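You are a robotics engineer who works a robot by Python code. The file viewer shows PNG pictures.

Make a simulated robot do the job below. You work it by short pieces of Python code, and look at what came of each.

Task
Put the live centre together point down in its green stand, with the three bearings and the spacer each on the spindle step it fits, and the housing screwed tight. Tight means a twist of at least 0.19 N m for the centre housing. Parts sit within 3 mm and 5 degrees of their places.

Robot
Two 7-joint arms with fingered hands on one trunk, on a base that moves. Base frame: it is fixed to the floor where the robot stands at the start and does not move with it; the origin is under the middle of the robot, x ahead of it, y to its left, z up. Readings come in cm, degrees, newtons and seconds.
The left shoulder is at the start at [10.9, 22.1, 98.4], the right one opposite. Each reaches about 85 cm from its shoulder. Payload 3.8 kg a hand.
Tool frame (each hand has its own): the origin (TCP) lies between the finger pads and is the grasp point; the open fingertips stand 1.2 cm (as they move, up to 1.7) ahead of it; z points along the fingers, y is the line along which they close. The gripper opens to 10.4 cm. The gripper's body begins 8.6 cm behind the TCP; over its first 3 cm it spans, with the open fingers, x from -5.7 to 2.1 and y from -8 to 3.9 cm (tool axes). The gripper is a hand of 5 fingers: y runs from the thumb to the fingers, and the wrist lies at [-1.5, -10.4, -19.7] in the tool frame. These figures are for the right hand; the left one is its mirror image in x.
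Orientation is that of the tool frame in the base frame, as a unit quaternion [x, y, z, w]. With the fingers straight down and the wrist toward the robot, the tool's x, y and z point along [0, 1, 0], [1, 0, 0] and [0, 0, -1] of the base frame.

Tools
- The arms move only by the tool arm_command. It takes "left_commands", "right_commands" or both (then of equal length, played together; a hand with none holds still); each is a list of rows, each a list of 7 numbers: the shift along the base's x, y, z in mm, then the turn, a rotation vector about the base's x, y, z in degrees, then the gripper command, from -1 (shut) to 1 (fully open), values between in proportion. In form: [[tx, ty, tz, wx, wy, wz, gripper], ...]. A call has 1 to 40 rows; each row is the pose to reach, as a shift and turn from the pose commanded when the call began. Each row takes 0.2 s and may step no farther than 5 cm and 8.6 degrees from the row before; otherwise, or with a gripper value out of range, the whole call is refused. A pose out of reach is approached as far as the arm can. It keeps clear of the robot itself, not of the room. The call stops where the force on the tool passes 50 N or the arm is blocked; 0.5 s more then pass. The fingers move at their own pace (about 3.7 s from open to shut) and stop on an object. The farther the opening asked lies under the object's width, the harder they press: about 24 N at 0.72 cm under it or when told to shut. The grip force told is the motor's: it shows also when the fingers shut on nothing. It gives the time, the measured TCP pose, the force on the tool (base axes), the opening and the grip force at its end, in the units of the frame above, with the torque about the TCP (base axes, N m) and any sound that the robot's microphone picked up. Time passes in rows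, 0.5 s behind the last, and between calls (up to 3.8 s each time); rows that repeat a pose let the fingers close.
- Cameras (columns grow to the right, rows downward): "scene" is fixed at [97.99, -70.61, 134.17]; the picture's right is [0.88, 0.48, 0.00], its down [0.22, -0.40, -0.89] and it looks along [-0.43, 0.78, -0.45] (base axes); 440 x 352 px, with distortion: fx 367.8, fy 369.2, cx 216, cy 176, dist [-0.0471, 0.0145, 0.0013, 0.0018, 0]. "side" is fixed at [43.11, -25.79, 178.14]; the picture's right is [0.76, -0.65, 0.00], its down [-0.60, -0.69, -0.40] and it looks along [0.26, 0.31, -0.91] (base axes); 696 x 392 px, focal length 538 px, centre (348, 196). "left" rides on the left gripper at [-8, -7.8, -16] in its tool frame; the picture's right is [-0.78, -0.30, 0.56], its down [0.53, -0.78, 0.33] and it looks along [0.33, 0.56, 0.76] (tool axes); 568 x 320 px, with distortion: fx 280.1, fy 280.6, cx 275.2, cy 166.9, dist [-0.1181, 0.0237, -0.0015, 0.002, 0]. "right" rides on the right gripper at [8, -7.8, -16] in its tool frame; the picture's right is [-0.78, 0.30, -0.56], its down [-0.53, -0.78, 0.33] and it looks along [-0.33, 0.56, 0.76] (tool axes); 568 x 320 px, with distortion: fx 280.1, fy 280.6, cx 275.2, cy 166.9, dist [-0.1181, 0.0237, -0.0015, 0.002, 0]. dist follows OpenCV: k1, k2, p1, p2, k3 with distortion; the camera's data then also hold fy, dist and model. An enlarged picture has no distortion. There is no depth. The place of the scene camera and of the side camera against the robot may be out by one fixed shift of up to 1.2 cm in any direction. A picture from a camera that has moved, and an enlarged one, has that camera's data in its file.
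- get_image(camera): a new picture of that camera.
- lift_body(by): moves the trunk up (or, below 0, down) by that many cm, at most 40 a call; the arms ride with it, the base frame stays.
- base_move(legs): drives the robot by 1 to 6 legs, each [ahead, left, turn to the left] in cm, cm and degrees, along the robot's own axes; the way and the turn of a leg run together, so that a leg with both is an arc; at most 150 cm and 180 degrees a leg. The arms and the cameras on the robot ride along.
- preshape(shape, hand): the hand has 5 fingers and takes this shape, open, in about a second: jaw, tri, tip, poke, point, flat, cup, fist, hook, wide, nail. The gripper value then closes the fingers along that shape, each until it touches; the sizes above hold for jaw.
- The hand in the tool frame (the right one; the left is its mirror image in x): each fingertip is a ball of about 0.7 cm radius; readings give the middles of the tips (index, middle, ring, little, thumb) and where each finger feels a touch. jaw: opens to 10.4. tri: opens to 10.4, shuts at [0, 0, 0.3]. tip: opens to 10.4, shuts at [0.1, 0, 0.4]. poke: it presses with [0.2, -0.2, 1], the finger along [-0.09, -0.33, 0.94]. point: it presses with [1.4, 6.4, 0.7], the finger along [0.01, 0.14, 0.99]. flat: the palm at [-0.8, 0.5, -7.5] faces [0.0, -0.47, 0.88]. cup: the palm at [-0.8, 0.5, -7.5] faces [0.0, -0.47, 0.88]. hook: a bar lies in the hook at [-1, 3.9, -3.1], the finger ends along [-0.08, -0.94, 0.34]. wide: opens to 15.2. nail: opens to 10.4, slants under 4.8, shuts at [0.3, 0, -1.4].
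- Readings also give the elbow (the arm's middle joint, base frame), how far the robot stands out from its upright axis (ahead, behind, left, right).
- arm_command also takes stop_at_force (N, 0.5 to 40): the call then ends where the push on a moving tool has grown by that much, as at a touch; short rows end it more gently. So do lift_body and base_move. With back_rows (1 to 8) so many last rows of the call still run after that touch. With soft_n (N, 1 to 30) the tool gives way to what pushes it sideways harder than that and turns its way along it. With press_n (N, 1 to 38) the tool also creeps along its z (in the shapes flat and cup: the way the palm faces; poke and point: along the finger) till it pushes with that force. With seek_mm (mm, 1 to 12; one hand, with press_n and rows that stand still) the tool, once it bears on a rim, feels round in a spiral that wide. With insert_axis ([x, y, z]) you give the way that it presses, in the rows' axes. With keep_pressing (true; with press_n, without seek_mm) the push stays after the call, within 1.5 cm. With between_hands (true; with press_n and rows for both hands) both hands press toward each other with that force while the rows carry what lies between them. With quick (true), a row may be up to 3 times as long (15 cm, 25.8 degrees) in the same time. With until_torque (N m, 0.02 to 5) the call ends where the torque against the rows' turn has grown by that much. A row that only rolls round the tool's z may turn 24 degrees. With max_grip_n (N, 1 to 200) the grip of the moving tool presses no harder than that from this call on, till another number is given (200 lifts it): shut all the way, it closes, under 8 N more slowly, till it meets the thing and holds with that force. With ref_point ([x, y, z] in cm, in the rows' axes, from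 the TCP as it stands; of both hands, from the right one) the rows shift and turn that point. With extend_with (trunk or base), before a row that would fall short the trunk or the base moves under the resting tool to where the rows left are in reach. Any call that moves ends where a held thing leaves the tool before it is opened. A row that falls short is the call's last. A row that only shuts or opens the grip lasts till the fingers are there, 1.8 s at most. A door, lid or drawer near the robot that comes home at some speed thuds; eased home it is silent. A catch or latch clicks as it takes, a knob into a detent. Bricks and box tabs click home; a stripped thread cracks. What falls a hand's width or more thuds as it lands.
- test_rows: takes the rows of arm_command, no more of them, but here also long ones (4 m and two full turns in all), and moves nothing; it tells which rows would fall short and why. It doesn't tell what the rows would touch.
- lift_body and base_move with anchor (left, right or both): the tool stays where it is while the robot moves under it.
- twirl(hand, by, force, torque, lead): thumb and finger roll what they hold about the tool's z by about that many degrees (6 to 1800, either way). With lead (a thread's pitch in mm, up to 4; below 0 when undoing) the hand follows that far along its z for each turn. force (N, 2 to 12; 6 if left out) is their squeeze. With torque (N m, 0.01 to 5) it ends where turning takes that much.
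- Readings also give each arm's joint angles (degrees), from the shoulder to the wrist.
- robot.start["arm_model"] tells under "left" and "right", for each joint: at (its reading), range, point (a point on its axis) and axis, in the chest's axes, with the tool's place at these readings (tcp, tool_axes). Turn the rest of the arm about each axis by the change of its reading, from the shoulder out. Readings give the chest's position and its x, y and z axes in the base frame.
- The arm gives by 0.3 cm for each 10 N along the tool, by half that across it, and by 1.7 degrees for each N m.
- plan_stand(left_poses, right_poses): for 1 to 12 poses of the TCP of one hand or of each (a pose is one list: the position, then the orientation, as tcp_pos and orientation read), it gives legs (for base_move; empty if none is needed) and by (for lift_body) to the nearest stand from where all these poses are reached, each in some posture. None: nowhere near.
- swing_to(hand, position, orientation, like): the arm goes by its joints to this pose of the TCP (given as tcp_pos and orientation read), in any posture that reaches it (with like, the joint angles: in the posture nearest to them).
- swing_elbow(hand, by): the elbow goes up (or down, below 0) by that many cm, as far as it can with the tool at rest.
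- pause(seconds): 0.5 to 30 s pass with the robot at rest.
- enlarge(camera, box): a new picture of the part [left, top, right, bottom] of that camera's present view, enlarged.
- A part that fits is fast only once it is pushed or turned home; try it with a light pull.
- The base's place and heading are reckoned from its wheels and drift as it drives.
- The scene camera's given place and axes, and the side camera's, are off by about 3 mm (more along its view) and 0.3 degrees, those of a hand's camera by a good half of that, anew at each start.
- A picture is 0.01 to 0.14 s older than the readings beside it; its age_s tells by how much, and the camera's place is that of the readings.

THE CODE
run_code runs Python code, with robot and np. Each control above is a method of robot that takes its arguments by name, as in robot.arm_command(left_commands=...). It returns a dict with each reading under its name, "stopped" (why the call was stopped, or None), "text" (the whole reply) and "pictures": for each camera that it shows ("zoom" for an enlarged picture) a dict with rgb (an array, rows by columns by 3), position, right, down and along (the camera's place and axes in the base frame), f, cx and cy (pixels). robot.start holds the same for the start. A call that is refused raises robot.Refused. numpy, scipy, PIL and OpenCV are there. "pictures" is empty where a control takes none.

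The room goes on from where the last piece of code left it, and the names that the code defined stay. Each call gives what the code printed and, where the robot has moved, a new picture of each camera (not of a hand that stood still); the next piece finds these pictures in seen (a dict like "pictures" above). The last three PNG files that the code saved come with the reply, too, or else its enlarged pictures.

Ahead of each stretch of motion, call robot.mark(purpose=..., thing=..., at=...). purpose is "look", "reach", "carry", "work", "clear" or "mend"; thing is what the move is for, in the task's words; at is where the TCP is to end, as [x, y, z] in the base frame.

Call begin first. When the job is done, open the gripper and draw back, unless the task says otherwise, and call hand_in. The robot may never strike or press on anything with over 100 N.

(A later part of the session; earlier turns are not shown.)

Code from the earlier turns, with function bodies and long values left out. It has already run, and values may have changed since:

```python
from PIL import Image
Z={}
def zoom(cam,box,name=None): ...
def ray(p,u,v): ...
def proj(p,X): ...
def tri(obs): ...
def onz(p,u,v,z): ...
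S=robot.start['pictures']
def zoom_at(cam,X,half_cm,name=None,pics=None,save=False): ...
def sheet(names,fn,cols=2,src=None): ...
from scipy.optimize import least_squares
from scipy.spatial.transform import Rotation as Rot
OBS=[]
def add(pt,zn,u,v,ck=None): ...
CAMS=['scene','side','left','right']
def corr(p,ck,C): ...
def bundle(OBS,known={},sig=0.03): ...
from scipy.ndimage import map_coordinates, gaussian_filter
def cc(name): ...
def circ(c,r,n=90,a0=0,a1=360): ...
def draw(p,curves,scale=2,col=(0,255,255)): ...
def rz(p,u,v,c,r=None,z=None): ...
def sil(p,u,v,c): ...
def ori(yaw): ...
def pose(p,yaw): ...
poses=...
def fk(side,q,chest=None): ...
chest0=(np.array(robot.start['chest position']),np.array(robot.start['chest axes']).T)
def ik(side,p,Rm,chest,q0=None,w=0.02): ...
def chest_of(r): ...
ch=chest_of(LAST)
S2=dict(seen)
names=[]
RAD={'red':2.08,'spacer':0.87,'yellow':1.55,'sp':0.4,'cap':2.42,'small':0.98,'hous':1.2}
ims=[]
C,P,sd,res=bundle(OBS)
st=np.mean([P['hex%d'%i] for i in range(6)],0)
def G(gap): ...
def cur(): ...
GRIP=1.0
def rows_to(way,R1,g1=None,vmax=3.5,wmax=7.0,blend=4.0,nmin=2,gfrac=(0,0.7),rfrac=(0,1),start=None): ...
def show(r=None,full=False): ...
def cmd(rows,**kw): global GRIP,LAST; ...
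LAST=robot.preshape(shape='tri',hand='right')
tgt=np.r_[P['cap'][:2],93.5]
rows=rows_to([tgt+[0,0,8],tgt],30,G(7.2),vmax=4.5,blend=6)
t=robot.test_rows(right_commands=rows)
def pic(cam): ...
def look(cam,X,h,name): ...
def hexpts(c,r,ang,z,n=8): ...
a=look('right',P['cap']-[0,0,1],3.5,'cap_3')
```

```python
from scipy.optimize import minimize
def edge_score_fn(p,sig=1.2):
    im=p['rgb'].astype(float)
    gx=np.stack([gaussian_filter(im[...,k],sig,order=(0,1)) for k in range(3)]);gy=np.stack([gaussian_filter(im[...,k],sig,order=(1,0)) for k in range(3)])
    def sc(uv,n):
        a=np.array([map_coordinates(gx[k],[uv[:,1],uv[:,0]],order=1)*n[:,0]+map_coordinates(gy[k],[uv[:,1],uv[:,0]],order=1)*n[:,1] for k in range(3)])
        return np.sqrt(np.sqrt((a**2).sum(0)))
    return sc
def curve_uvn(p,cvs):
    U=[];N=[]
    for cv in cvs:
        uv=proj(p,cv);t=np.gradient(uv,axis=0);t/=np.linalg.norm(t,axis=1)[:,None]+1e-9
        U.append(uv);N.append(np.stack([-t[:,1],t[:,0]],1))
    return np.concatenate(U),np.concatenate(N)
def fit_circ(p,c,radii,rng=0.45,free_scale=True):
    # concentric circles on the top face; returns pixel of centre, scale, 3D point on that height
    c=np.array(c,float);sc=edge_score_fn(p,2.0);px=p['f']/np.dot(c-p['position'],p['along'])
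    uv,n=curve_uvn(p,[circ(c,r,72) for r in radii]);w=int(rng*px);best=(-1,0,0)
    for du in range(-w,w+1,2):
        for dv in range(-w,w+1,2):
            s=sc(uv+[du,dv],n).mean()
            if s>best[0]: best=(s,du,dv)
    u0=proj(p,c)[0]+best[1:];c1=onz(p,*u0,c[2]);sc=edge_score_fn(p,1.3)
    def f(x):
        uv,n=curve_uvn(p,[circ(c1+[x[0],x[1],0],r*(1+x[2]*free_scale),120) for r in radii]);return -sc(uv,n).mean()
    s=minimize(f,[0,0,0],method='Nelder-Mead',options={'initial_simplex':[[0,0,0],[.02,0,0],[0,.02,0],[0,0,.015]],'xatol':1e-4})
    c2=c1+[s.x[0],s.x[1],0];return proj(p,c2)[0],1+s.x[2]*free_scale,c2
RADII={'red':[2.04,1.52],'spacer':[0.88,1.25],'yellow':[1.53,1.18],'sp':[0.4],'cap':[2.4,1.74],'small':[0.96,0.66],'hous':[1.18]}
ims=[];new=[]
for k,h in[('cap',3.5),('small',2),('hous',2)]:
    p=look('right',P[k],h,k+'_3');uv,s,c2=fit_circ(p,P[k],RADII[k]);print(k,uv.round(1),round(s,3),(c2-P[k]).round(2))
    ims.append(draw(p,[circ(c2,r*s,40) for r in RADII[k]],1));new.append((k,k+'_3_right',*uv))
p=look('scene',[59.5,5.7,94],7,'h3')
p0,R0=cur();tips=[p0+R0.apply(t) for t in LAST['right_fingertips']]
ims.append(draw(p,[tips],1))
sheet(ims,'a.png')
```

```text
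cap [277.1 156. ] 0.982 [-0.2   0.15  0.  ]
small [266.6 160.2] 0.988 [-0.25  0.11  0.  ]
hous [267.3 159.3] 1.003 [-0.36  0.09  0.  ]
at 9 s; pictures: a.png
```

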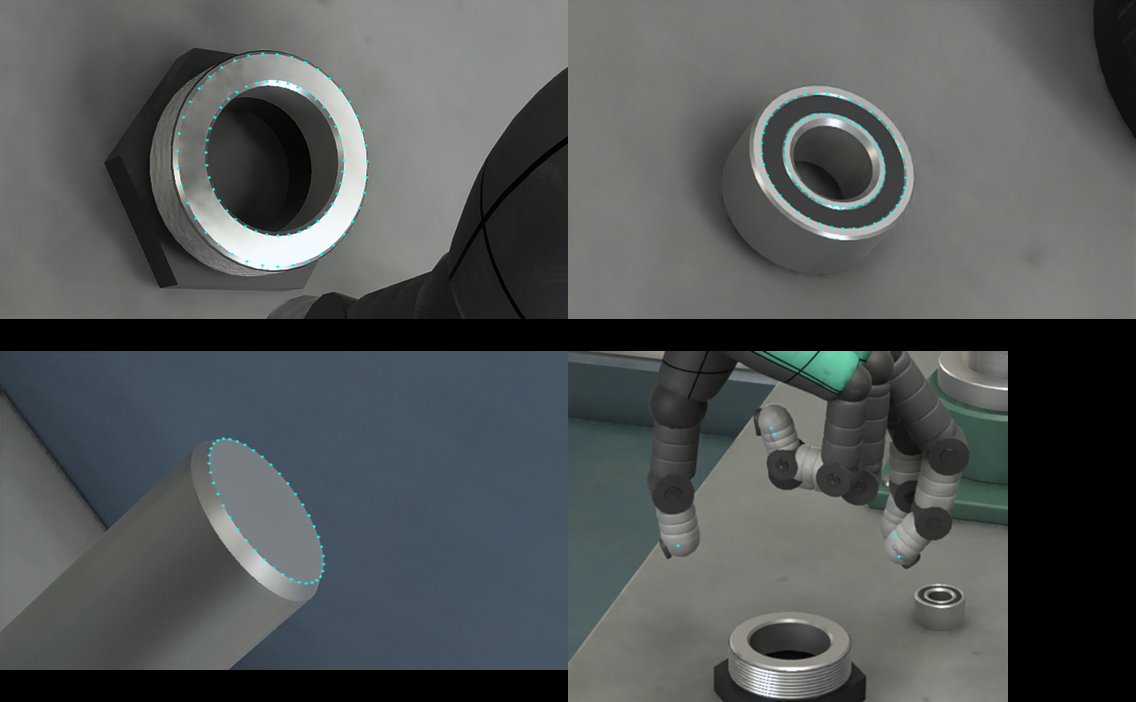

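```python
for o in new: add(*o)
def bundle(OBS,sig=0.03):
    pts=sorted({o[0] for o in OBS})
    pk=sorted({tuple(o[2]['position']) for o in OBS if o[1] in('left','right')})
    X0=[tri([(o[2],o[3],o[4]) for o in OBS if o[0]==k])[0] for k in pts];n0=27+3*len(pts)
    def unpack(x):
        C={c:x[6*i:6*i+6] for i,c in enumerate(CAMS)};C['shift']=x[24:27]
        return C,{k:x[27+3*i:30+3*i] for i,k in enumerate(pts)},{k:x[n0+6*i:n0+6*i+6] for i,k in enumerate(pk)}
    def f(x):
        C,P,N=unpack(x);r=[];cache={}
        for k,ck,p,u,v in OBS:
            key=tuple(p['position'])
            if key not in cache:
                q=corr(p,ck,{**C,ck:C[ck]+N.get(key,0)});cache[key]={a:q[a] for a in('position','right','down','along')}
            q={**p,**cache[key]};e=proj(q,P[k])[0]-[u,v]
            r+=list(e*np.dot(P[k]-q['position'],q['along'])/q['f']/sig)
        for c in CAMS:
            s=1 if c in('scene','side') else 0.55
            r+=list(C[c][:3]/(np.array([.2,.2,.35])*s))+list(C[c][3:]/(0.2*s))
        r+=list(C['shift']/0.6)
        for k in N: r+=list(N[k][:3]/0.08)+list(N[k][3:]/0.1)
        return np.array(r)
    s=least_squares(f,np.concatenate([np.zeros(27)]+X0+[np.zeros(6*len(pk))]),loss='soft_l1',f_scale=2)
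    C,P,N=unpack(s.x);cov=np.linalg.inv(s.jac.T@s.jac);sd=unpack(np.sqrt(np.diag(cov)))[1]
    return C,P,sd,s.fun[:2*len(OBS)].reshape(-1,2)*sig,N
C,P,sd,res,N=bundle(OBS)
st=np.mean([P['hex%d'%i] for i in range(6)],0)
for k in C: print(k,C[k].round(2))
for k in N: print(np.round(k,1),N[k].round(2))
for k in P:
    if not k.startswith('hex'): print(k,P[k].round(2),sd[k].round(2))
print(st,res.std())
print(fk('right',LAST['right_joint angles'],chest_of(LAST))[0],LAST['right_tcp_pos'])
print(fk('right',[129.1, 46.4, -60.6, 90.5, -94.1, 115.1, -137.8],chest_of(LAST))[0])
for nm,p,rd in[('start',S['right'],robot.start),('now',Z['cap_3_right'],LAST)]:
    R=Rot.from_quat(rd['right_orientation']);print(nm,R.inv().apply(p['position']-np.array(rd['right_tcp_pos'])),R.inv().apply([p['right'],p['down'],p['along']]).round(4).tolist())
print(onz(cc('cap_3_right'),277.1,156,P['cap'][2]))
```

```text
scene [ 0.08 -0.02  0.03 -0.02 -0.23 -0.07]
side [ 0.   -0.   -0.06  0.05  0.05 -0.01]
left [ 0.05  0.02  0.03  0.03  0.02 -0.02]
right [ 0.01  0.03 -0.13 -0.05 -0.1   0.08]
shift [0.52 0.44 0.29]
[ 36.7 -14.2 135.2] [-0.    0.   -0.03 -0.05 -0.05  0.04]
[ 42.9   6.6 136.5] [ 0.01  0.03 -0.01  0.01  0.05  0.02]
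[ 48.6   8.7 109.6] [ 0.04  0.02  0.03 -0.02  0.03  0.03]
[ 56.6 -14.3 149.1] [-0.03 -0.01 -0.02  0.02 -0.05 -0.  ]
[ 62.7   6.8 150.5] [ 0.02 -0.02  0.02  0.01 -0.03 -0.04]
cap [59.46  5.66 88.87] [0.12 0.11 0.18]
hous [ 70.36  13.79 101.41] [0.13 0.11 0.16]
red [84.58 14.31 87.43] [0.16 0.12 0.18]
small [62.1  14.66 87.44] [0.13 0.11 0.18]
sp [ 87.24 -13.14  98.01] [0.15 0.11 0.16]
spacer [86.66  4.46 88.04] [0.16 0.12 0.18]
yellow [ 81.4  -26.21  87.15] [0.15 0.13 0.18]
[ 69.94891807 -22.93248951  91.27081176] 0.032417399791850786
[59.3941968   5.58416944 93.59010015] [59.39, 5.77, 93.48]
[ 64.58219637 -22.20046036 133.37703315]
start [  8.01  -7.77 -16.09] [[-0.7755, 0.2964, -0.5573], [-0.535, -0.7773, 0.331], [-0.3351, 0.5548, 0.7615]]
now [  7.87538602  -7.85353356 -16.12724731] [[-0.7767, 0.2984, -0.5548], [-0.5356, -0.7765, 0.3321], [-0.3318, 0.555, 0.7629]]
[59.4246252   5.71065922 88.87414727]
at 9 s; pictures: none, as the robot has not moved
```

```python
for p,q,ch in[(S['right'],robot.start['right_joint angles'],chest0),(S2['right'],[129.1,46.4,-60.5,90.5,-94.1,115.1,-137.8],(np.array([21.01,-0.14,115.34]),np.array([[0.9905,0.0029,-0.1378],[-0.0029,1.0,0.0],[0.1378,0.0004,0.9905]]).T)),(Z['cap_3_right'],LAST['right_joint angles'],chest_of(LAST)),(seen['right'],LAST['right_joint angles'],chest_of(LAST))]:
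    t,R,_=fk('right',q,ch);print(p['position'],(R.T@(p['position']-t)).round(3),(np.array([p['right'],p['down'],p['along']])@R).round(4).tolist())
print(LAST['chest position'],LAST['chest axes'],LAST['robot x, y, heading'])
print(robot.test_rows(right_commands=[[0,0,0,0,0,0,GRIP]])['text'])
print(np.round(tips,2))
```

```text
[ 36.7  -14.22 135.17] [  7.997  -7.771 -15.914] [[-0.7753, 0.2963, -0.5576], [-0.5355, -0.7766, 0.3318], [-0.3348, 0.5558, 0.7609]]
[ 56.61 -14.28 149.13] [  7.961  -7.778 -15.878] [[-0.7761, 0.2953, -0.5572], [-0.5335, -0.7785, 0.3308], [-0.3361, 0.5539, 0.7617]]
[ 48.62   8.7  109.58] [  8.042  -7.769 -16.013] [[-0.7771, 0.2972, -0.5548], [-0.5346, -0.7768, 0.3328], [-0.3321, 0.5552, 0.7625]]
[ 48.62   8.7  109.58] [  8.042  -7.769 -16.013] [[-0.7771, 0.2972, -0.5548], [-0.5346, -0.7768, 0.3328], [-0.3321, 0.5552, 0.7625]]
[21.13, -0.17, 115.54] [[0.9904, 0.0029, -0.1381], [-0.0029, 1.0, -0.0001], [0.1381, 0.0005, 0.9904]] [19.94, -0.24, 0.1]
every row is in reach
right fingertips at the last pose, as now bent (base frame): [[62.8, 8.5, 93.2], [63.7, 7.0, 93.2], [60.1, 3.1, 99.1], [60.6, 2.1, 99.8], [55.7, 3.4, 93.3]]
[[62.68  8.64 93.09]
 [63.59  7.1  93.09]
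 [60.    3.3  98.99]
 [60.38  2.32 99.67]
 [55.62  3.57 93.19]]
at 9 s; pictures: scene, side
```

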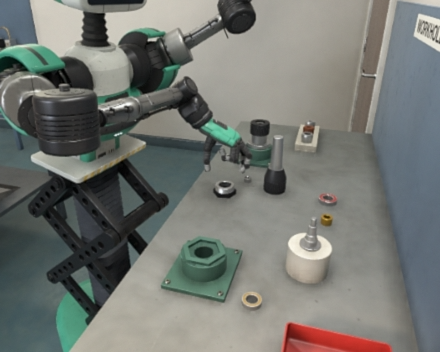

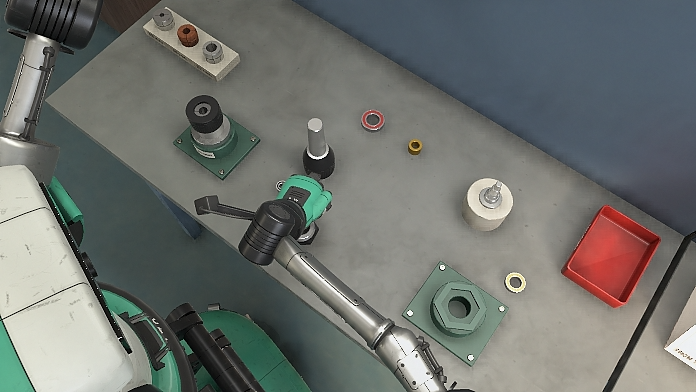

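```python
CT_R=Rot.from_matrix(np.array([[-0.776,0.2963,-0.5565],[-0.5345,-0.7773,0.3318],[-0.3343,0.555,0.7617]]).T);CT_p=np.array([8,-7.78,-16.0])
def tool_from(p):
    R=Rot.from_matrix(np.stack([p['right'],p['down'],p['along']],1))*CT_R.inv()
    return np.array(p['position'])-R.apply(CT_p),R
def cur(): return tool_from(pic('right'))
def ypr(R): return (R*ori(0).inv()).as_euler('ZYX',degrees=True).round(2)
def show(r=None,full=False):
    r=r or LAST;p,R=cur()
    print('t',r['clock'],'tcp',p.round(2),'ypr',ypr(R),'F',r['right_wrist_force'],'T',r['right_ft_torque'],'gap',r['right_finger_gap'],'grip',r['right_gripper_force'],'stop',r['stopped'])
    skip=('left_','chest','stands','robot x','trunk','clock','right_orientation','right_wrist','right_ft','right_finger_gap','right_gripper','right_shape','right_elbow','right joints allow')
    if full: print('\n'.join('   '+l for l in r['text'].split('\n') if not l.startswith(skip)))
show()
cmd(rows_to([[59.44,5.69,88.58]],30,G(6.3),vmax=2));show()
cmd([[0,0,0,0,0,0,G(4.0)]],max_grip_n=18);show(full=True)
a=look('right',P['cap']-[0,0,1],3.5,'g');b=look('scene',P['cap'],5,'g')
cv=[circ(P['cap'],2.36,40),hexpts(P['cap'],3.08,22,P['cap'][2]-1.55),hexpts(P['cap'],3.08,22,P['cap'][2]-2.55)]
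sheet([draw(a,cv,1.5),draw(b,cv,1.5)],'a.png')
```

```text
t 9.1 tcp [59.37  5.67 93.59] ypr [29.86 -0.1   0.07] F [-0.7, 1.0, -1.2] T [0.01, 0.0, 0.04] gap 7.29 grip 0.1 stop None
t 10.4 tcp [59.48  5.61 88.43] ypr [ 3.037e+01 -1.200e-01  2.000e-02] F [0.0, 0.2, 0.1] T [-0.01, 0.0, 0.0] gap 6.28 grip 0.1 stop None
t 11.6 tcp [59.51  5.62 88.4 ] ypr [ 3.036e+01 -1.500e-01  2.000e-02] F [0.3, 0.4, 0.5] T [0.01, -0.01, 0.02] gap 3.96 grip 0.1 stop None
   right_tcp_pos: [59.47, 5.58, 88.49]
   right_mean force: [0.02, -0.07, -0.11]
   right_fingertips: [[0.85, 2.69, 0.37], [-0.84, 2.66, 0.39], [-2.45, -0.75, -5.47], [-3.65, -0.76, -6.21], [0.05, -2.71, 0.26]]
   right_joint angles: [96.8, 28.3, -101.2, 124.4, -134.0, 68.8, -103.4]
at 12 s; pictures: scene, right, side, a.png
```

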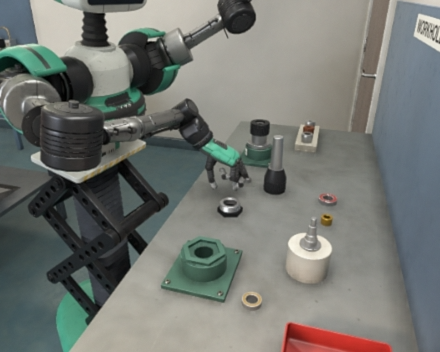

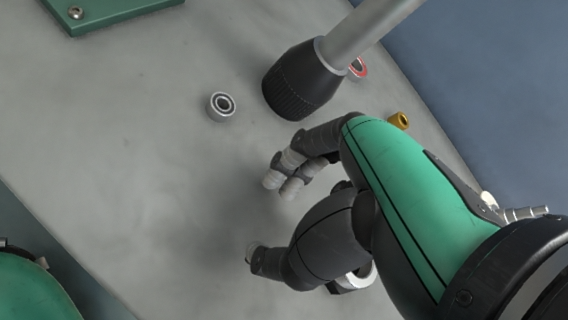

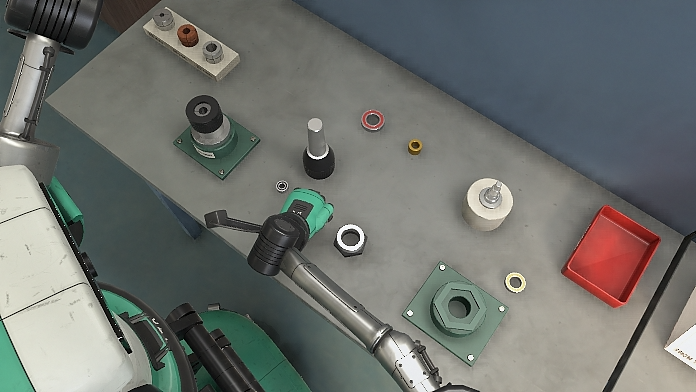

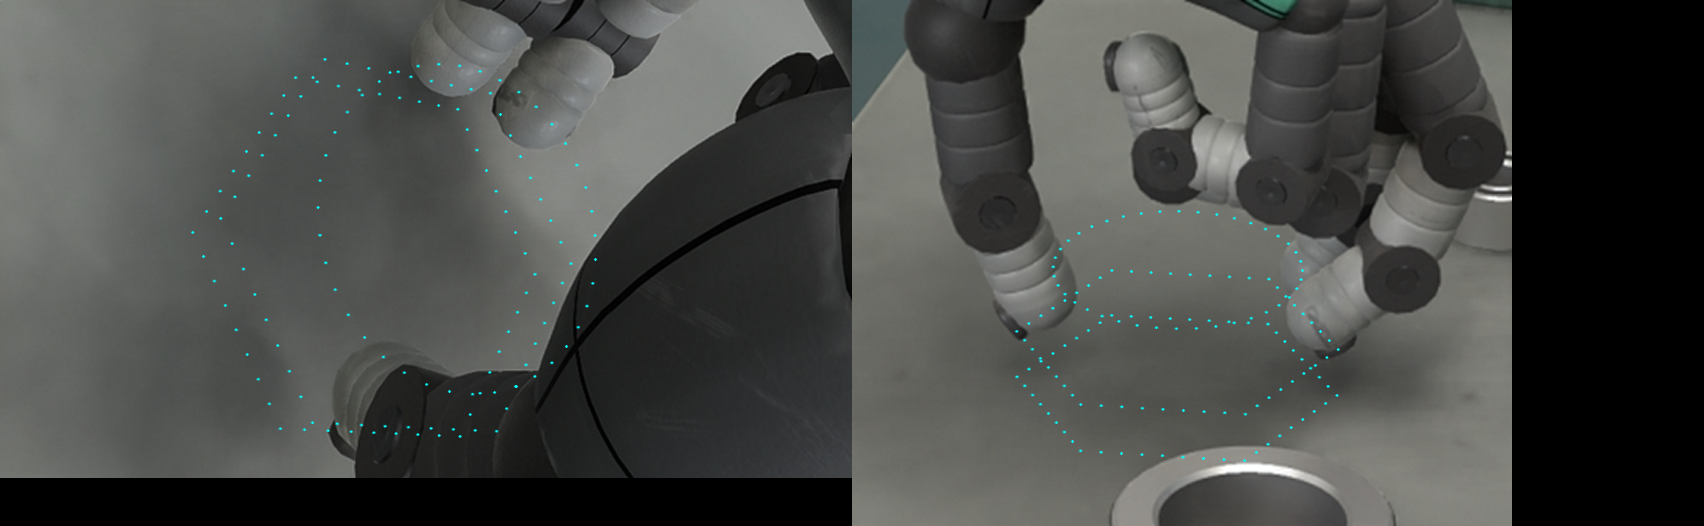

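```python
np.set_printoptions(suppress=True,linewidth=160)
print(LAST['text'][-700:])
X,_=tri([(corr(S['side'],'side',C),350,237),(corr(S['scene'],'scene',C),230,202)]);print(X)
a=look('side',X-[0,0,1],4,'cap4');b=look('scene',X-[0,0,1],4,'cap4')
def front(p,c,r,z,span=80,n=50):
    az=np.degrees(np.arctan2(*(np.array(p['position'])-c)[[1,0]]));return circ([c[0],c[1],z],r,n,az-span,az+span)
def hex_edges(p,c,r,ang,z,frontonly=True,n=14):
    out=[]
    for i in range(6):
        A,B=[np.array([c[0]+r*np.cos(np.radians(ang+60*j)),c[1]+r*np.sin(np.radians(ang+60*j)),z]) for j in(i,i+1)]
        m=(A+B)/2;nr=m[:2]-c[:2]
        if frontonly and nr@(np.array(p['position'])-m)[:2]<0: continue
        out.append(A+(B-A)*np.linspace(.05,.95,n)[:,None])
    return out
def fit_model(pics,model,x0,steps,sigs=(3,1.3)):
    x=np.array(x0,float)
    for sg in sigs:
        scs=[edge_score_fn(p,sg) for p in pics]
        def f(x): return -sum(sc(*curve_uvn(p,model(p,x))).mean() for sc,p in zip(scs,pics))
        for rep in range(2):
            s=minimize(f,x,method='Nelder-Mead',options={'initial_simplex':[x]+[x+np.eye(len(x))[i]*steps[i] for i in range(len(x))],'xatol':1e-3,'fatol':1e-5,'maxfev':1500});x=s.x
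    return x
def capm(p,x):
    c=x[:3];return [circ(c,1.72,60),front(p,c,2.48,c[2]-1.55,70)]+hex_edges(p,c,x[4],x[3],c[2]-x[5])+[front(p,c,2.36,c[2],60)*[-1,-1,1]+[2*c[0],2*c[1],0]]
ua=fit_circ(a,X,[2.36,1.71])[0];ub=fit_circ(b,X,[2.36,1.71])[0];X,e=tri([(a,*ua),(b,*ub)]);print(X,e)
scs=[edge_score_fn(p,3) for p in(a,b)]
an=max(range(0,60,2),key=lambda t:sum(sc(*curve_uvn(p,capm(p,np.r_[X,t,3.08,2.55]))).mean() for sc,p in zip(scs,(a,b))))
xc=fit_model([a,b],capm,np.r_[X,an,3.08,2.55],[.03,.03,.03,1,.03,.03]);print(xc)
sheet([draw(p,[c[::2] for c in capm(p,xc)],1.3) for p in(a,b)],'a.png')
```

```text
.3, 0.4, 0.5]
right_mean force: [0.02, -0.07, -0.11]
right_ft_torque: [0.01, -0.01, 0.02]
right_finger_gap: 3.96
right_gripper_force: 0.1
right_shape: tri
right_fingertips: [[0.85, 2.69, 0.37], [-0.84, 2.66, 0.39], [-2.45, -0.75, -5.47], [-3.65, -0.76, -6.21], [0.05, -2.71, 0.26]]
right_joint angles: [96.8, 28.3, -101.2, 124.4, -134.0, 68.8, -103.4]
right_elbow: [52.24, -33.26, 113.65]
right joints allow a turn about the tool's z of: [300.0, -40.0]
trunk travel left (down, up): [-22.7, 23.0]
robot x, y, heading: [19.94, -0.24, 0.1]
stands out: [58.2, 34.6, 41.5, 39.3]
chest position: [21.13, -0.17, 115.54]
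chest axes: [[0.9904, 0.0029, -0.1381], [-0.0029, 1.0, 0.0], [0.1381, 0.0004, 0.9904]]
[64.72823881 -1.62263512 88.8406875 ]
[64.7829083  -1.72479709 88.86504932] [0.01 0.01]
[64.79083066 -1.70904928 88.8692448  30.29624978  3.12424869  2.60636684]
at 12 s; pictures: a.png
```

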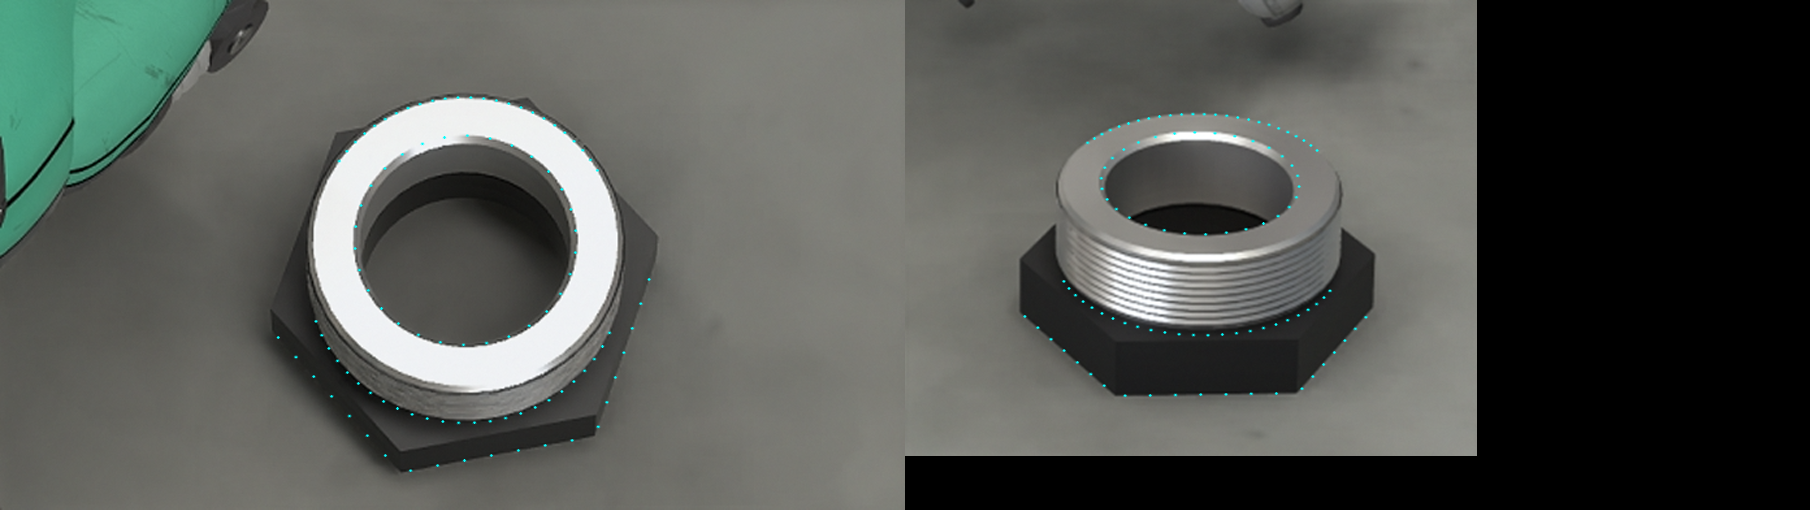

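```python
c=xc[:3]
def vz(p,u,v,xy):
    o,d=ray(p,u,v);t=(np.array(xy)-o[:2])@d[:2]/(d[:2]@d[:2]);return round((o+d*t)[2],3)
V=lambda c,r,an:[c[0]+r*np.cos(np.radians(an)),c[1]+r*np.sin(np.radians(an))]
print('hex top/bot',[vz(b,(u-905)/1.3,v/1.3,V(c,3.12,an)) for u,v,an in[(1116,342,-89.7),(1116,395,-89.7),(1298,339,-29.7),(1297,393,-29.7)]])
s1=look('scene',st,4.2,'st4');s2=look('side',st,4.5,'st4')
def stm(p,x):
    c=x[:3];return hex_edges(p,c,x[4],x[3],c[2],False)+hex_edges(p,c,x[5],x[3],c[2],False)
xs=fit_model([s1,s2],stm,np.r_[st,12,3.15,4.25],[.03,.03,.03,1,.03,.03]);print(xs)
def holem(p,x): return [circ([xs[0],xs[1],x[0]],x[1],80)]
xh=fit_model([s1,s2],holem,[xs[2]-.5,1.75],[.05,.03]);print(xh)
sheet([draw(p,[c[::2] for c in stm(p,xs)+holem(p,xh)],1.3) for p in(s1,s2)],'a.png')
```

```text
hex top/bot [np.float64(87.33), np.float64(86.257), np.float64(87.335), np.float64(86.242)]
[ 69.92729477 -22.93936448  91.2932065   11.99997206   3.16961139   4.25246893]
[90.59770655  1.7881033 ]
at 12 s; pictures: a.png
```

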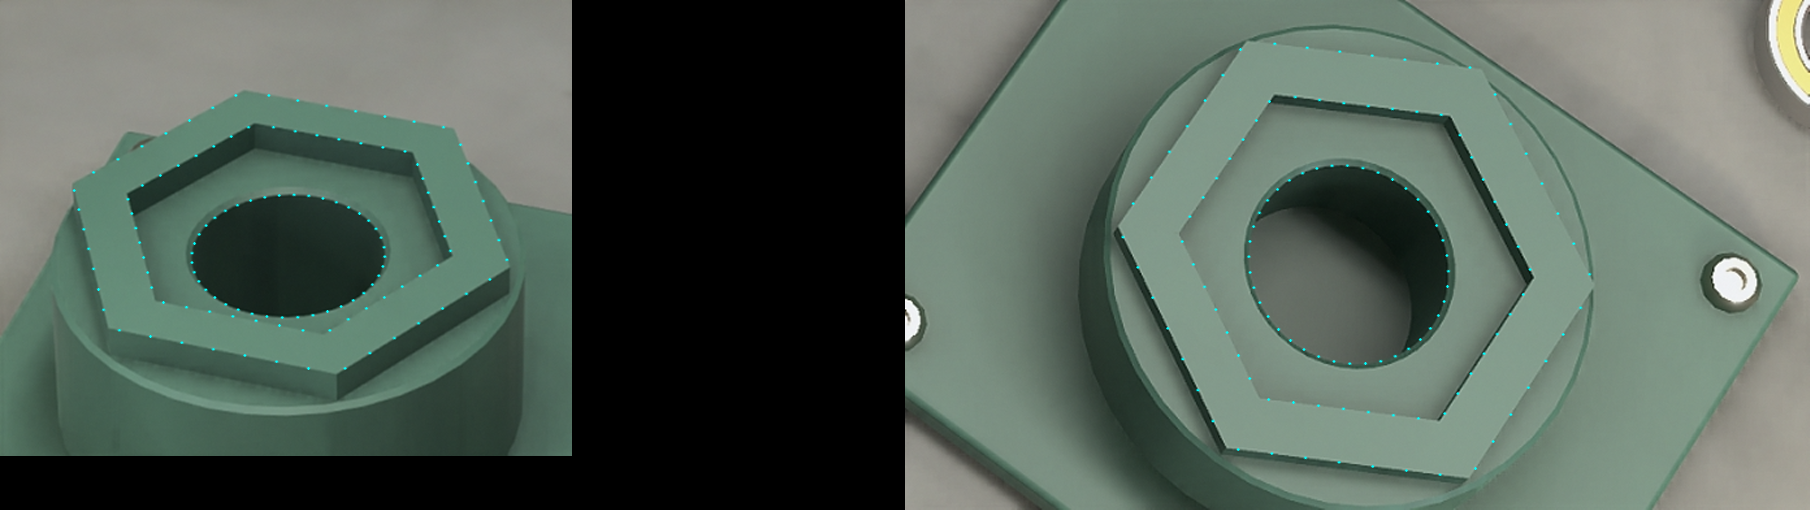

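```python
ZT=86.25
robot.mark(purpose="mend",thing="hex cap of the live centre",at=[64.8,-1.7,87.6])
tgt=np.array([64.75,-1.68,87.65])
cmd(rows_to([[59.9,5.1,92.2],tgt+[0,0,4.6],tgt],0.3,G(7.0),vmax=2.2,blend=2.2,gfrac=(0,.5),rfrac=(0,.8)));show(full=True)
def tipsw():
    p0,R0=cur();return np.array([p0+R0.apply(t) for t in LAST['right_fingertips']])
def ball(p,c,r=0.7,n=24):
    d=np.array(c)-p['position'];d/=np.linalg.norm(d);e1=np.cross(d,[0,0,1]);e1/=np.linalg.norm(e1);e2=np.cross(d,e1)
    a=np.linspace(0,2*np.pi,n,endpoint=False);return c+r*(np.cos(a)[:,None]*e1+np.sin(a)[:,None]*e2)
def capm(p,x):
    c=x[:3];return [circ(c,1.72,60)]+hex_edges(p,c,3.12,x[3],c[2]-2.6)+[front(p,c,2.38,c[2],60)*[-1,-1,1]+[2*c[0],2*c[1],0]]
a=look('right',xc[:3]-[0,0,1],4.5,'g');b=look('scene',xc[:3]-[0,0,1],4.5,'g')
T=tipsw();print(T.round(2))
sheet([draw(p,[c[::2] for c in capm(p,xc)]+[ball(p,T[i]) for i in(0,1,4)],1.6) for p in(a,b)],'a.png')
```

```text
t 14.0 tcp [64.83 -1.59 87.71] ypr [ 0.23  0.17 -0.19] F [-0.1, -0.7, -1.3] T [-0.01, 0.01, 0.02] gap 6.96 grip 0.1 stop None
   right_tcp_pos: [64.92, -1.7, 87.77]
   right_fingertips: [[0.88, 4.17, 0.37], [-0.84, 4.21, 0.38], [-2.45, -0.75, -5.47], [-3.65, -0.76, -6.21], [0.0, -4.32, 0.3]]
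   right_joint angles: [96.8, 32.4, -101.9, 121.2, -134.7, 81.8, -84.3]
[[68.99 -0.7  87.33]
 [69.04 -2.41 87.32]
 [64.1  -4.03 93.19]
 [64.1  -5.22 93.94]
 [60.5  -1.61 87.43]]
at 14 s; pictures: scene, right, side, a.png
```

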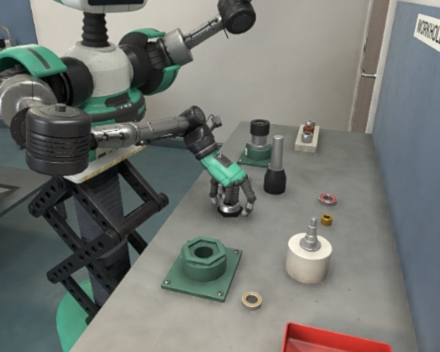

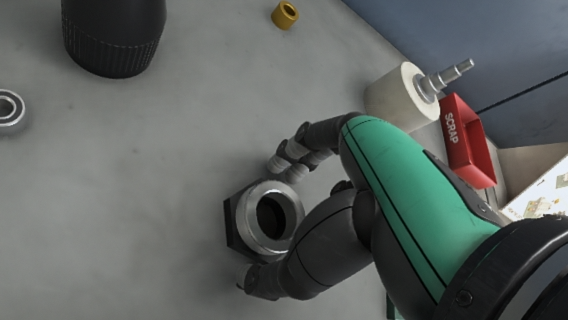

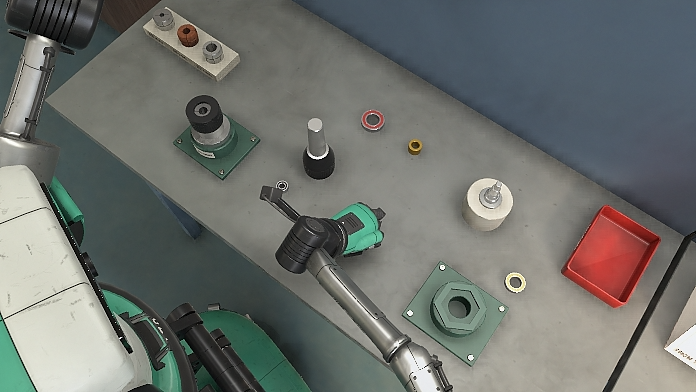

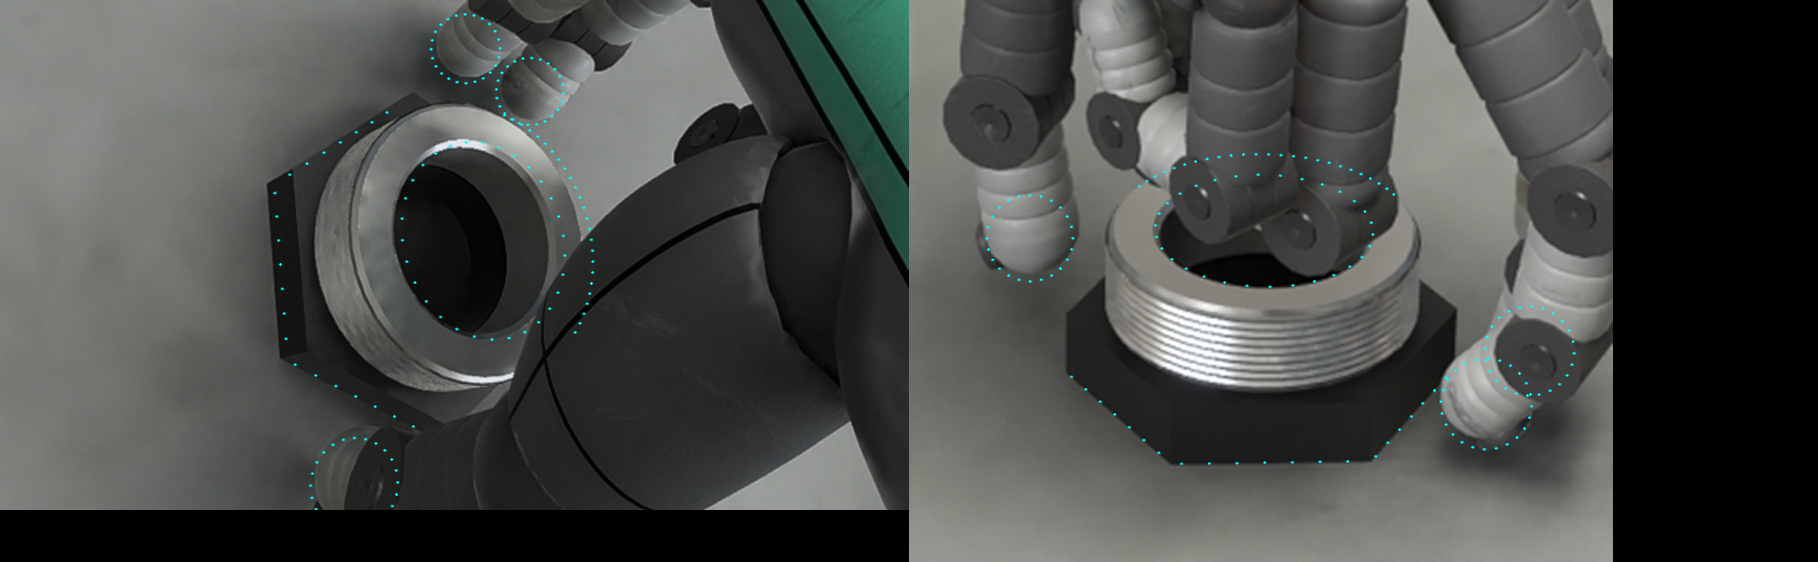

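```python
ims=[];new=[]
RADII={'red':[2.03,1.52],'spacer':[0.88,1.25],'yellow':[1.53,1.18],'sp':[0.39],'cap2':[1.72],'small':[0.95,0.65],'hous':[1.18]}
P['cap2']=xc[:3]
for k,h in[('cap2',3.5),('small',2),('spacer',2),('sp',1.5)]:
    p=look('right',P[k],h,k+'_5');uv,s,c2=fit_circ(p,P[k],RADII[k],free_scale=False);print(k,uv.round(1),round(s,3),(c2-P[k]).round(2))
    ims.append(draw(p,[circ(c2,r*s,40) for r in RADII[k]],1));new.append((k,k+'_5_right',*uv))
p=look('right',(T[0]+T[1])/2,1.6,'tips5');ims.append(draw(p,[ball(p,T[i]) for i in(0,1)],1))
p=look('scene',T[1],1.6,'mid5');ims.append(draw(p,[ball(p,T[1])],1))
p=look('scene',T[4],1.6,'th5');ims.append(draw(p,[ball(p,T[4])],1))
p=look('right',T[4],1.6,'th5');ims.append(draw(p,[ball(p,T[4])],1))
p=look('left',xc[:3]-[0,0,1],5,'cap5');ims.append(draw(p,[ball(p,T[i]) for i in(0,1,4)]+capm(p,xc),1))
sheet(ims,'a.png',3)
```

```text
cap2 [276.1 156.6] 1.0 [-0.06  0.17  0.  ]
small [ 98.3 161.7] 1.0 [-0.07  0.05  0.  ]
spacer [268.9 106.5] 1.0 [-0.15  0.18  0.  ]
sp [256.8 164.2] 1.0 [-0.86  0.69  0.  ]
at 14 s; pictures: a.png
```

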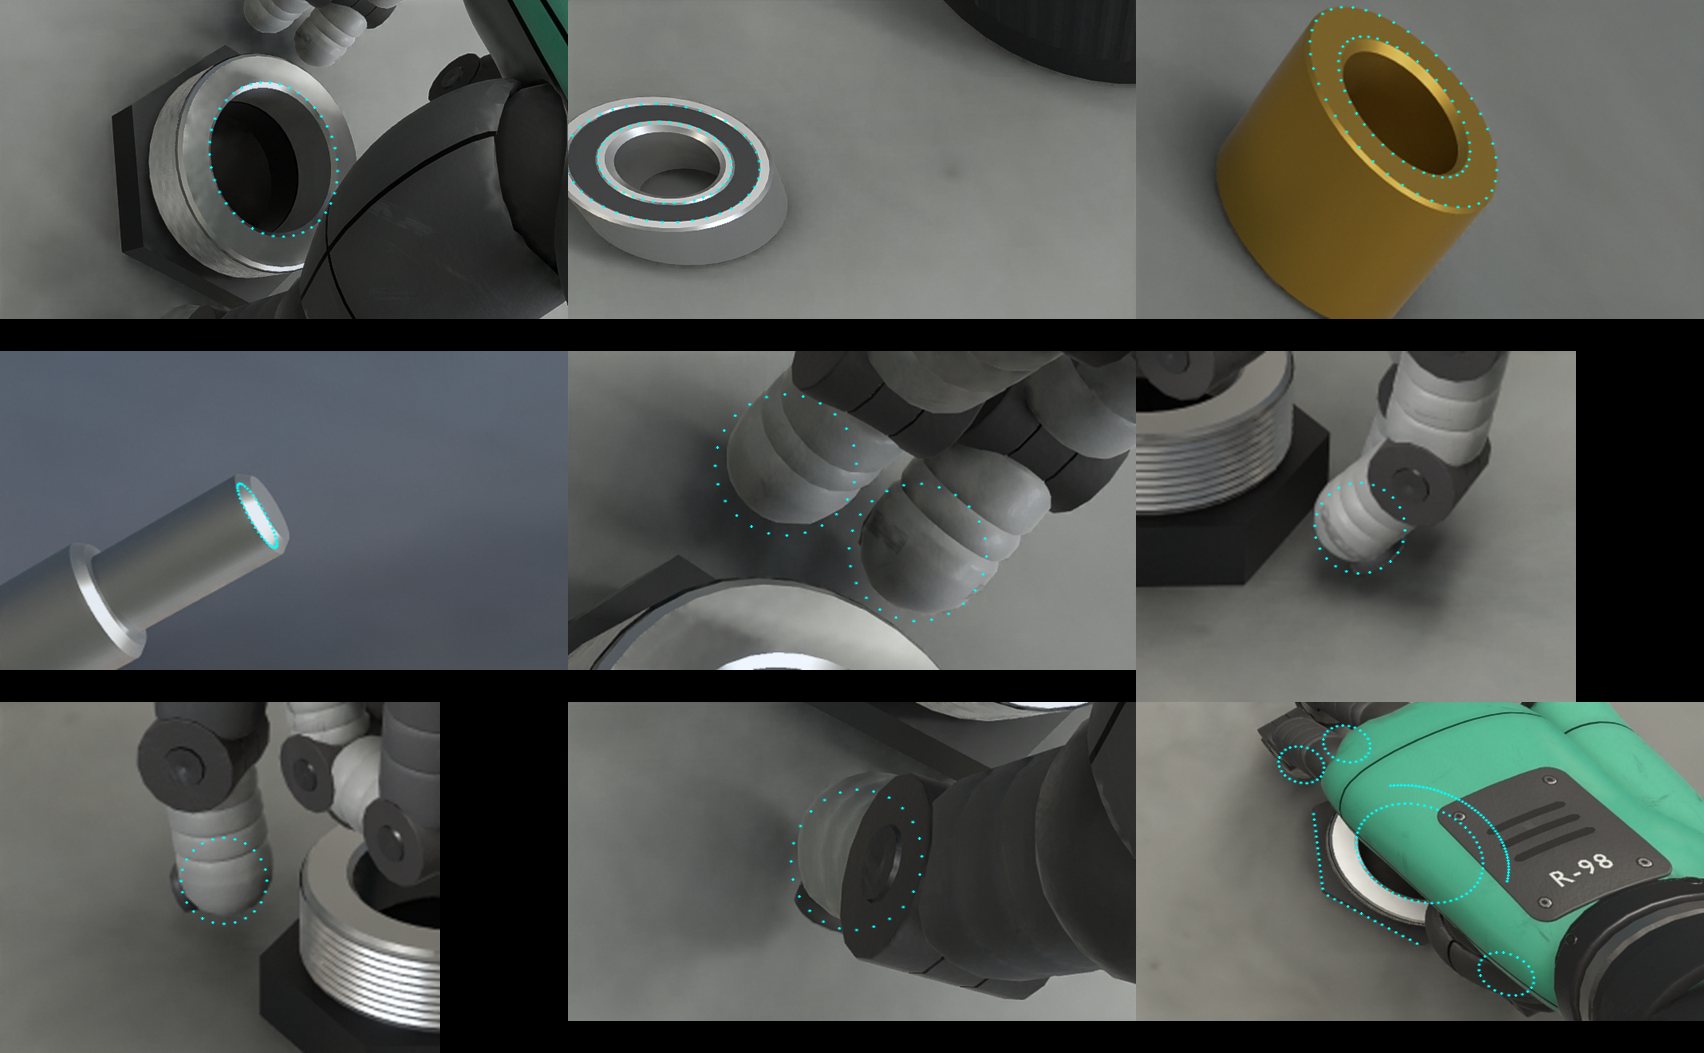

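```python
for o in new[:3]: add(*o)
add('sp','sp_5_right',270,159);add('cap2','cap4_side',*ua);add('cap2','cap4_scene',*ub)
import inspect
def bundle(OBS,sig=0.025):
    pts=sorted({o[0] for o in OBS})
    pk=sorted({tuple(o[2]['position']) for o in OBS if o[1] in('left','right')})
    early={tuple(S['left']['position']),tuple(S['right']['position'])}
    X0=[tri([(o[2],o[3],o[4]) for o in OBS if o[0]==k])[0] for k in pts];n0=27+3*len(pts)
    def unpack(x):
        C={c:x[6*i:6*i+6] for i,c in enumerate(CAMS)};C['shift']=x[24:27]
        return C,{k:x[27+3*i:30+3*i] for i,k in enumerate(pts)},{k:x[n0+6*i:n0+6*i+6] for i,k in enumerate(pk)}
    def f(x):
        C,P,N=unpack(x);r=[];cache={}
        for k,ck,p,u,v in OBS:
            key=tuple(p['position'])
            if key not in cache:
                q=corr(p,ck,{**C,ck:C[ck]+N.get(key,0)});cache[key]={a:q[a] for a in('position','right','down','along')}
            q={**p,**cache[key]};e=proj(q,P[k])[0]-[u,v]
            r+=list(e*np.dot(P[k]-q['position'],q['along'])/q['f']/sig/(2 if k.startswith('hex') else 1))
        for c in CAMS:
            s=1 if c in('scene','side') else 0.55
            r+=list(C[c][:3]/(np.array([.2,.2,.35])*s))+list(C[c][3:]/(0.2*s))
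        r+=list(C['shift']/0.6)
        for k in N: r+=list(N[k][:3]/(0.12 if k in early else .025))+list(N[k][3:]/(0.12 if k in early else .03))
        return np.array(r)
    s=least_squares(f,np.concatenate([np.zeros(27)]+X0+[np.zeros(6*len(pk))]),loss='soft_l1',f_scale=2)
    C,P,N=unpack(s.x);cov=np.linalg.inv(s.jac.T@s.jac);sd=unpack(np.sqrt(np.diag(cov)))[1]
    return C,P,sd,s.fun[:2*len(OBS)].reshape(-1,2)*sig,N
add('stand','st4_scene',*proj(s1,xs[:3])[0]);add('stand','st4_side',*proj(s2,xs[:3])[0])
def rebundle():
    global C,P,sd,res,N,st
    C,P,sd,res,N=bundle(OBS);st=P['stand']
    for k in C: print(k,C[k].round(2))
    for k in N: print(np.round(k,1),N[k].round(2))
    for k in P:
        if not k.startswith('hex'): print(k,P[k].round(2),sd[k].round(2))
    print(res.std(),np.abs(res).max())
rebundle()
```

```text
scene [ 0.12  0.03 -0.04  0.02 -0.23 -0.04]
side [-0.04  0.01 -0.17  0.11 -0.01  0.01]
left [ 0.03 -0.01  0.11  0.03 -0.04 -0.03]
right [ 0.05  0.01 -0.03 -0.06 -0.25  0.14]
shift [0.61 0.34 0.2 ]
[ 36.7 -14.2 135.2] [ 0.01  0.04 -0.03 -0.04 -0.04  0.01]
[ 42.9   6.6 136.5] [ 0.02  0.09  0.01 -0.    0.09  0.05]
[ 48.6   8.7 109.6] [-0.01 -0.    0.01 -0.   -0.    0.  ]
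[ 56.6 -14.3 149.1] [-0.01 -0.   -0.01  0.01 -0.02 -0.  ]
[ 57.1   6.4 103.7] [ 0.02  0.01 -0.   -0.01  0.01  0.01]
[ 62.7   6.8 150.5] [ 0.   -0.    0.    0.   -0.01 -0.  ]
cap [59.51  5.74 88.71] [0.08 0.07 0.13]
cap2 [64.84 -1.65 88.68] [0.08 0.07 0.12]
hous [ 70.44  13.88 101.28] [0.08 0.07 0.12]
red [84.7  14.42 87.24] [0.09 0.09 0.13]
small [62.16 14.77 87.27] [0.08 0.08 0.13]
sp [ 87.36 -13.11  97.82] [0.09 0.08 0.12]
spacer [86.78  4.55 87.84] [0.09 0.08 0.13]
stand [ 69.99 -22.92  91.1 ] [0.08 0.08 0.13]
yellow [ 81.5  -26.19  86.92] [0.09 0.08 0.13]
0.019265170672151846 0.0818787709181088
at 14 s; pictures: none, as the robot has not moved
```

```python
ZT=86.07;xc[:3]=P['cap2']
cmd(rows_to([[64.88,-1.65,87.3]],0.3,G(6.0),vmax=1));show()
cmd([[0,0,0,0,0,0,G(4.4)]],max_grip_n=6);show(full=True)
def view(X,h,curves=lambda p:[],cams=('right','scene'),sc=1.6,fn='a.png'):
    ps=[look(c,X,h,'g') for c in cams]
    sheet([draw(p,curves(p),sc) for p in ps],fn);return ps
ps=view(xc[:3]-[0,0,1],4.5,lambda p:[c[::2] for c in capm(p,xc)])
```

```text
t 14.9 tcp [64.87 -1.72 87.29] ypr [ 0.18  0.09 -0.19] F [-0.9, -0.1, 0.2] T [-0.01, -0.02, 0.02] gap 5.63 grip 0.1 stop None
t 16.3 tcp [64.9  -1.73 87.31] ypr [ 0.17  0.07 -0.2 ] F [-0.2, 0.0, -0.4] T [0.01, -0.02, 0.0] gap 4.96 grip 6.1 stop None
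   right_tcp_pos: [64.84, -1.66, 87.4]
   right_mean force: [-0.05, -0.1, 0.05]
   right_fingertips: [[0.94, 3.22, 0.4], [-0.79, 3.16, 0.37], [-2.43, -0.74, -6.09], [-3.59, -0.73, -6.67], [-0.03, -3.31, 0.25]]
   right_touch: [[0.88, 2.68, 0.45], [-0.8, 2.74, 0.33], -, -, [-0.01, -2.75, 0.31]]
   right_joint angles: [96.5, 32.5, -102.3, 121.2, -135.2, 81.5, -84.2]
at 16 s; pictures: scene, right, side, a.png
```

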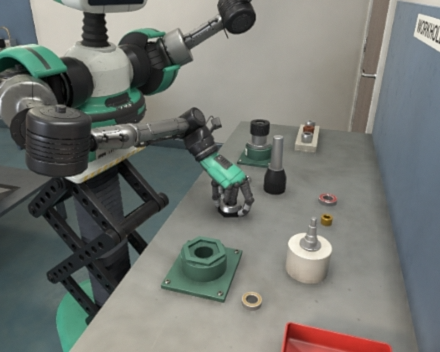

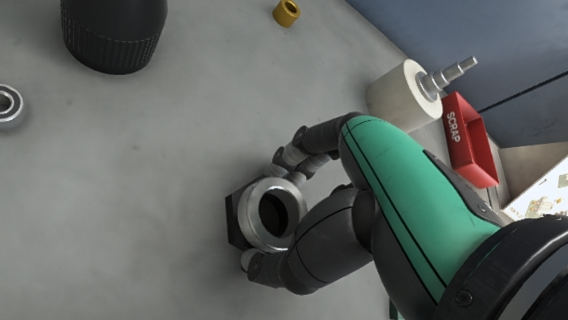

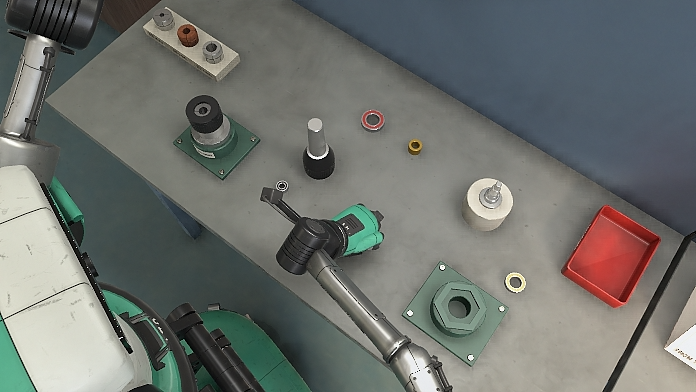

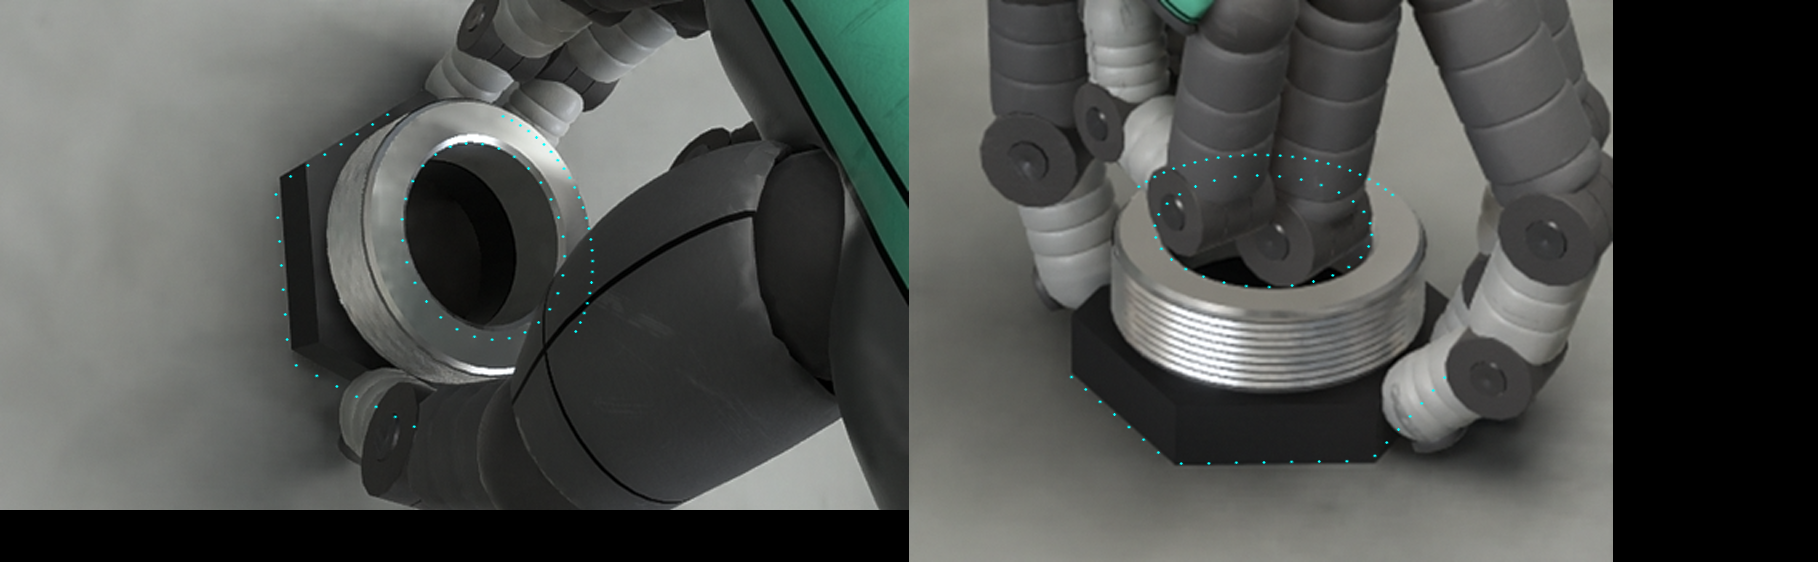

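```python
def capm(p,x):
    c=x[:3];return [circ(c,1.72,60)]+hex_edges(p,c,3.12,x[3],c[2]-2.6,n=25)+hex_edges(p,c,3.12,x[3],c[2]-1.52,False)+[front(p,c,2.5,c[2]-1.52,70)]
x1=fit_model(ps,capm,xc[:4]+[.1,0,0,0],[.03,.03,.03,1]);print(x1)
p0,R0=cur();off=R0.inv().apply(x1[:3]-p0);dyaw=x1[3]-ypr(R0)[0];print(off,dyaw)
yaw=12.0-dyaw
tgt=np.r_[st[:2],st[2]+2.6+0.6]-ori(yaw).apply(off);print(tgt,yaw)
robot.mark(purpose="carry",thing="hex cap of the live centre",at=[float(tgt[0]),float(tgt[1]),92.0])
cmd(rows_to([p0+[0,0,8],tgt+[0,0,2],tgt],yaw,vmax=2.5,blend=4),max_grip_n=10);show(full=True)
p0,R0=cur();xg=np.r_[p0+R0.apply(off),ypr(R0)[0]+dyaw]
xs[:3]=st
ps=view(xg[:3]-[0,0,2],5,lambda p:[c[::2] for c in capm(p,xg)+stm(p,xs)])
```

```text
[64.99883748 -1.6639892  88.70938716 29.52401982]
[ 0.06368142  0.10168428 -1.40044344] 29.354019819409718
[ 69.87774949 -22.95501539  92.89980886] -17.354019819409718
t 20.2 tcp [ 69.78 -22.92  92.96] ypr [-17.46  -0.21   0.02] F [0.0, 0.0, -3.0] T [-0.01, 0.01, 0.0] gap 4.8 grip 9.9 stop None
   right_tcp_pos: [69.88, -22.99, 93.02]
   right_fingertips: [[0.94, 3.22, 0.4], [-0.95, 3.15, 0.37], [-2.49, -0.49, -6.49], [-3.64, -0.5, -7.08], [-0.07, -3.26, 0.35]]
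   right_touch: [[0.96, 2.69, 0.51], [-0.88, 2.61, 0.43], -, -, [-0.03, -2.65, 0.37]]
   right_joint angles: [101.7, 65.8, -98.1, 124.4, -128.3, 77.9, -98.3]
at 20 s; pictures: scene, right, side, a.png
```

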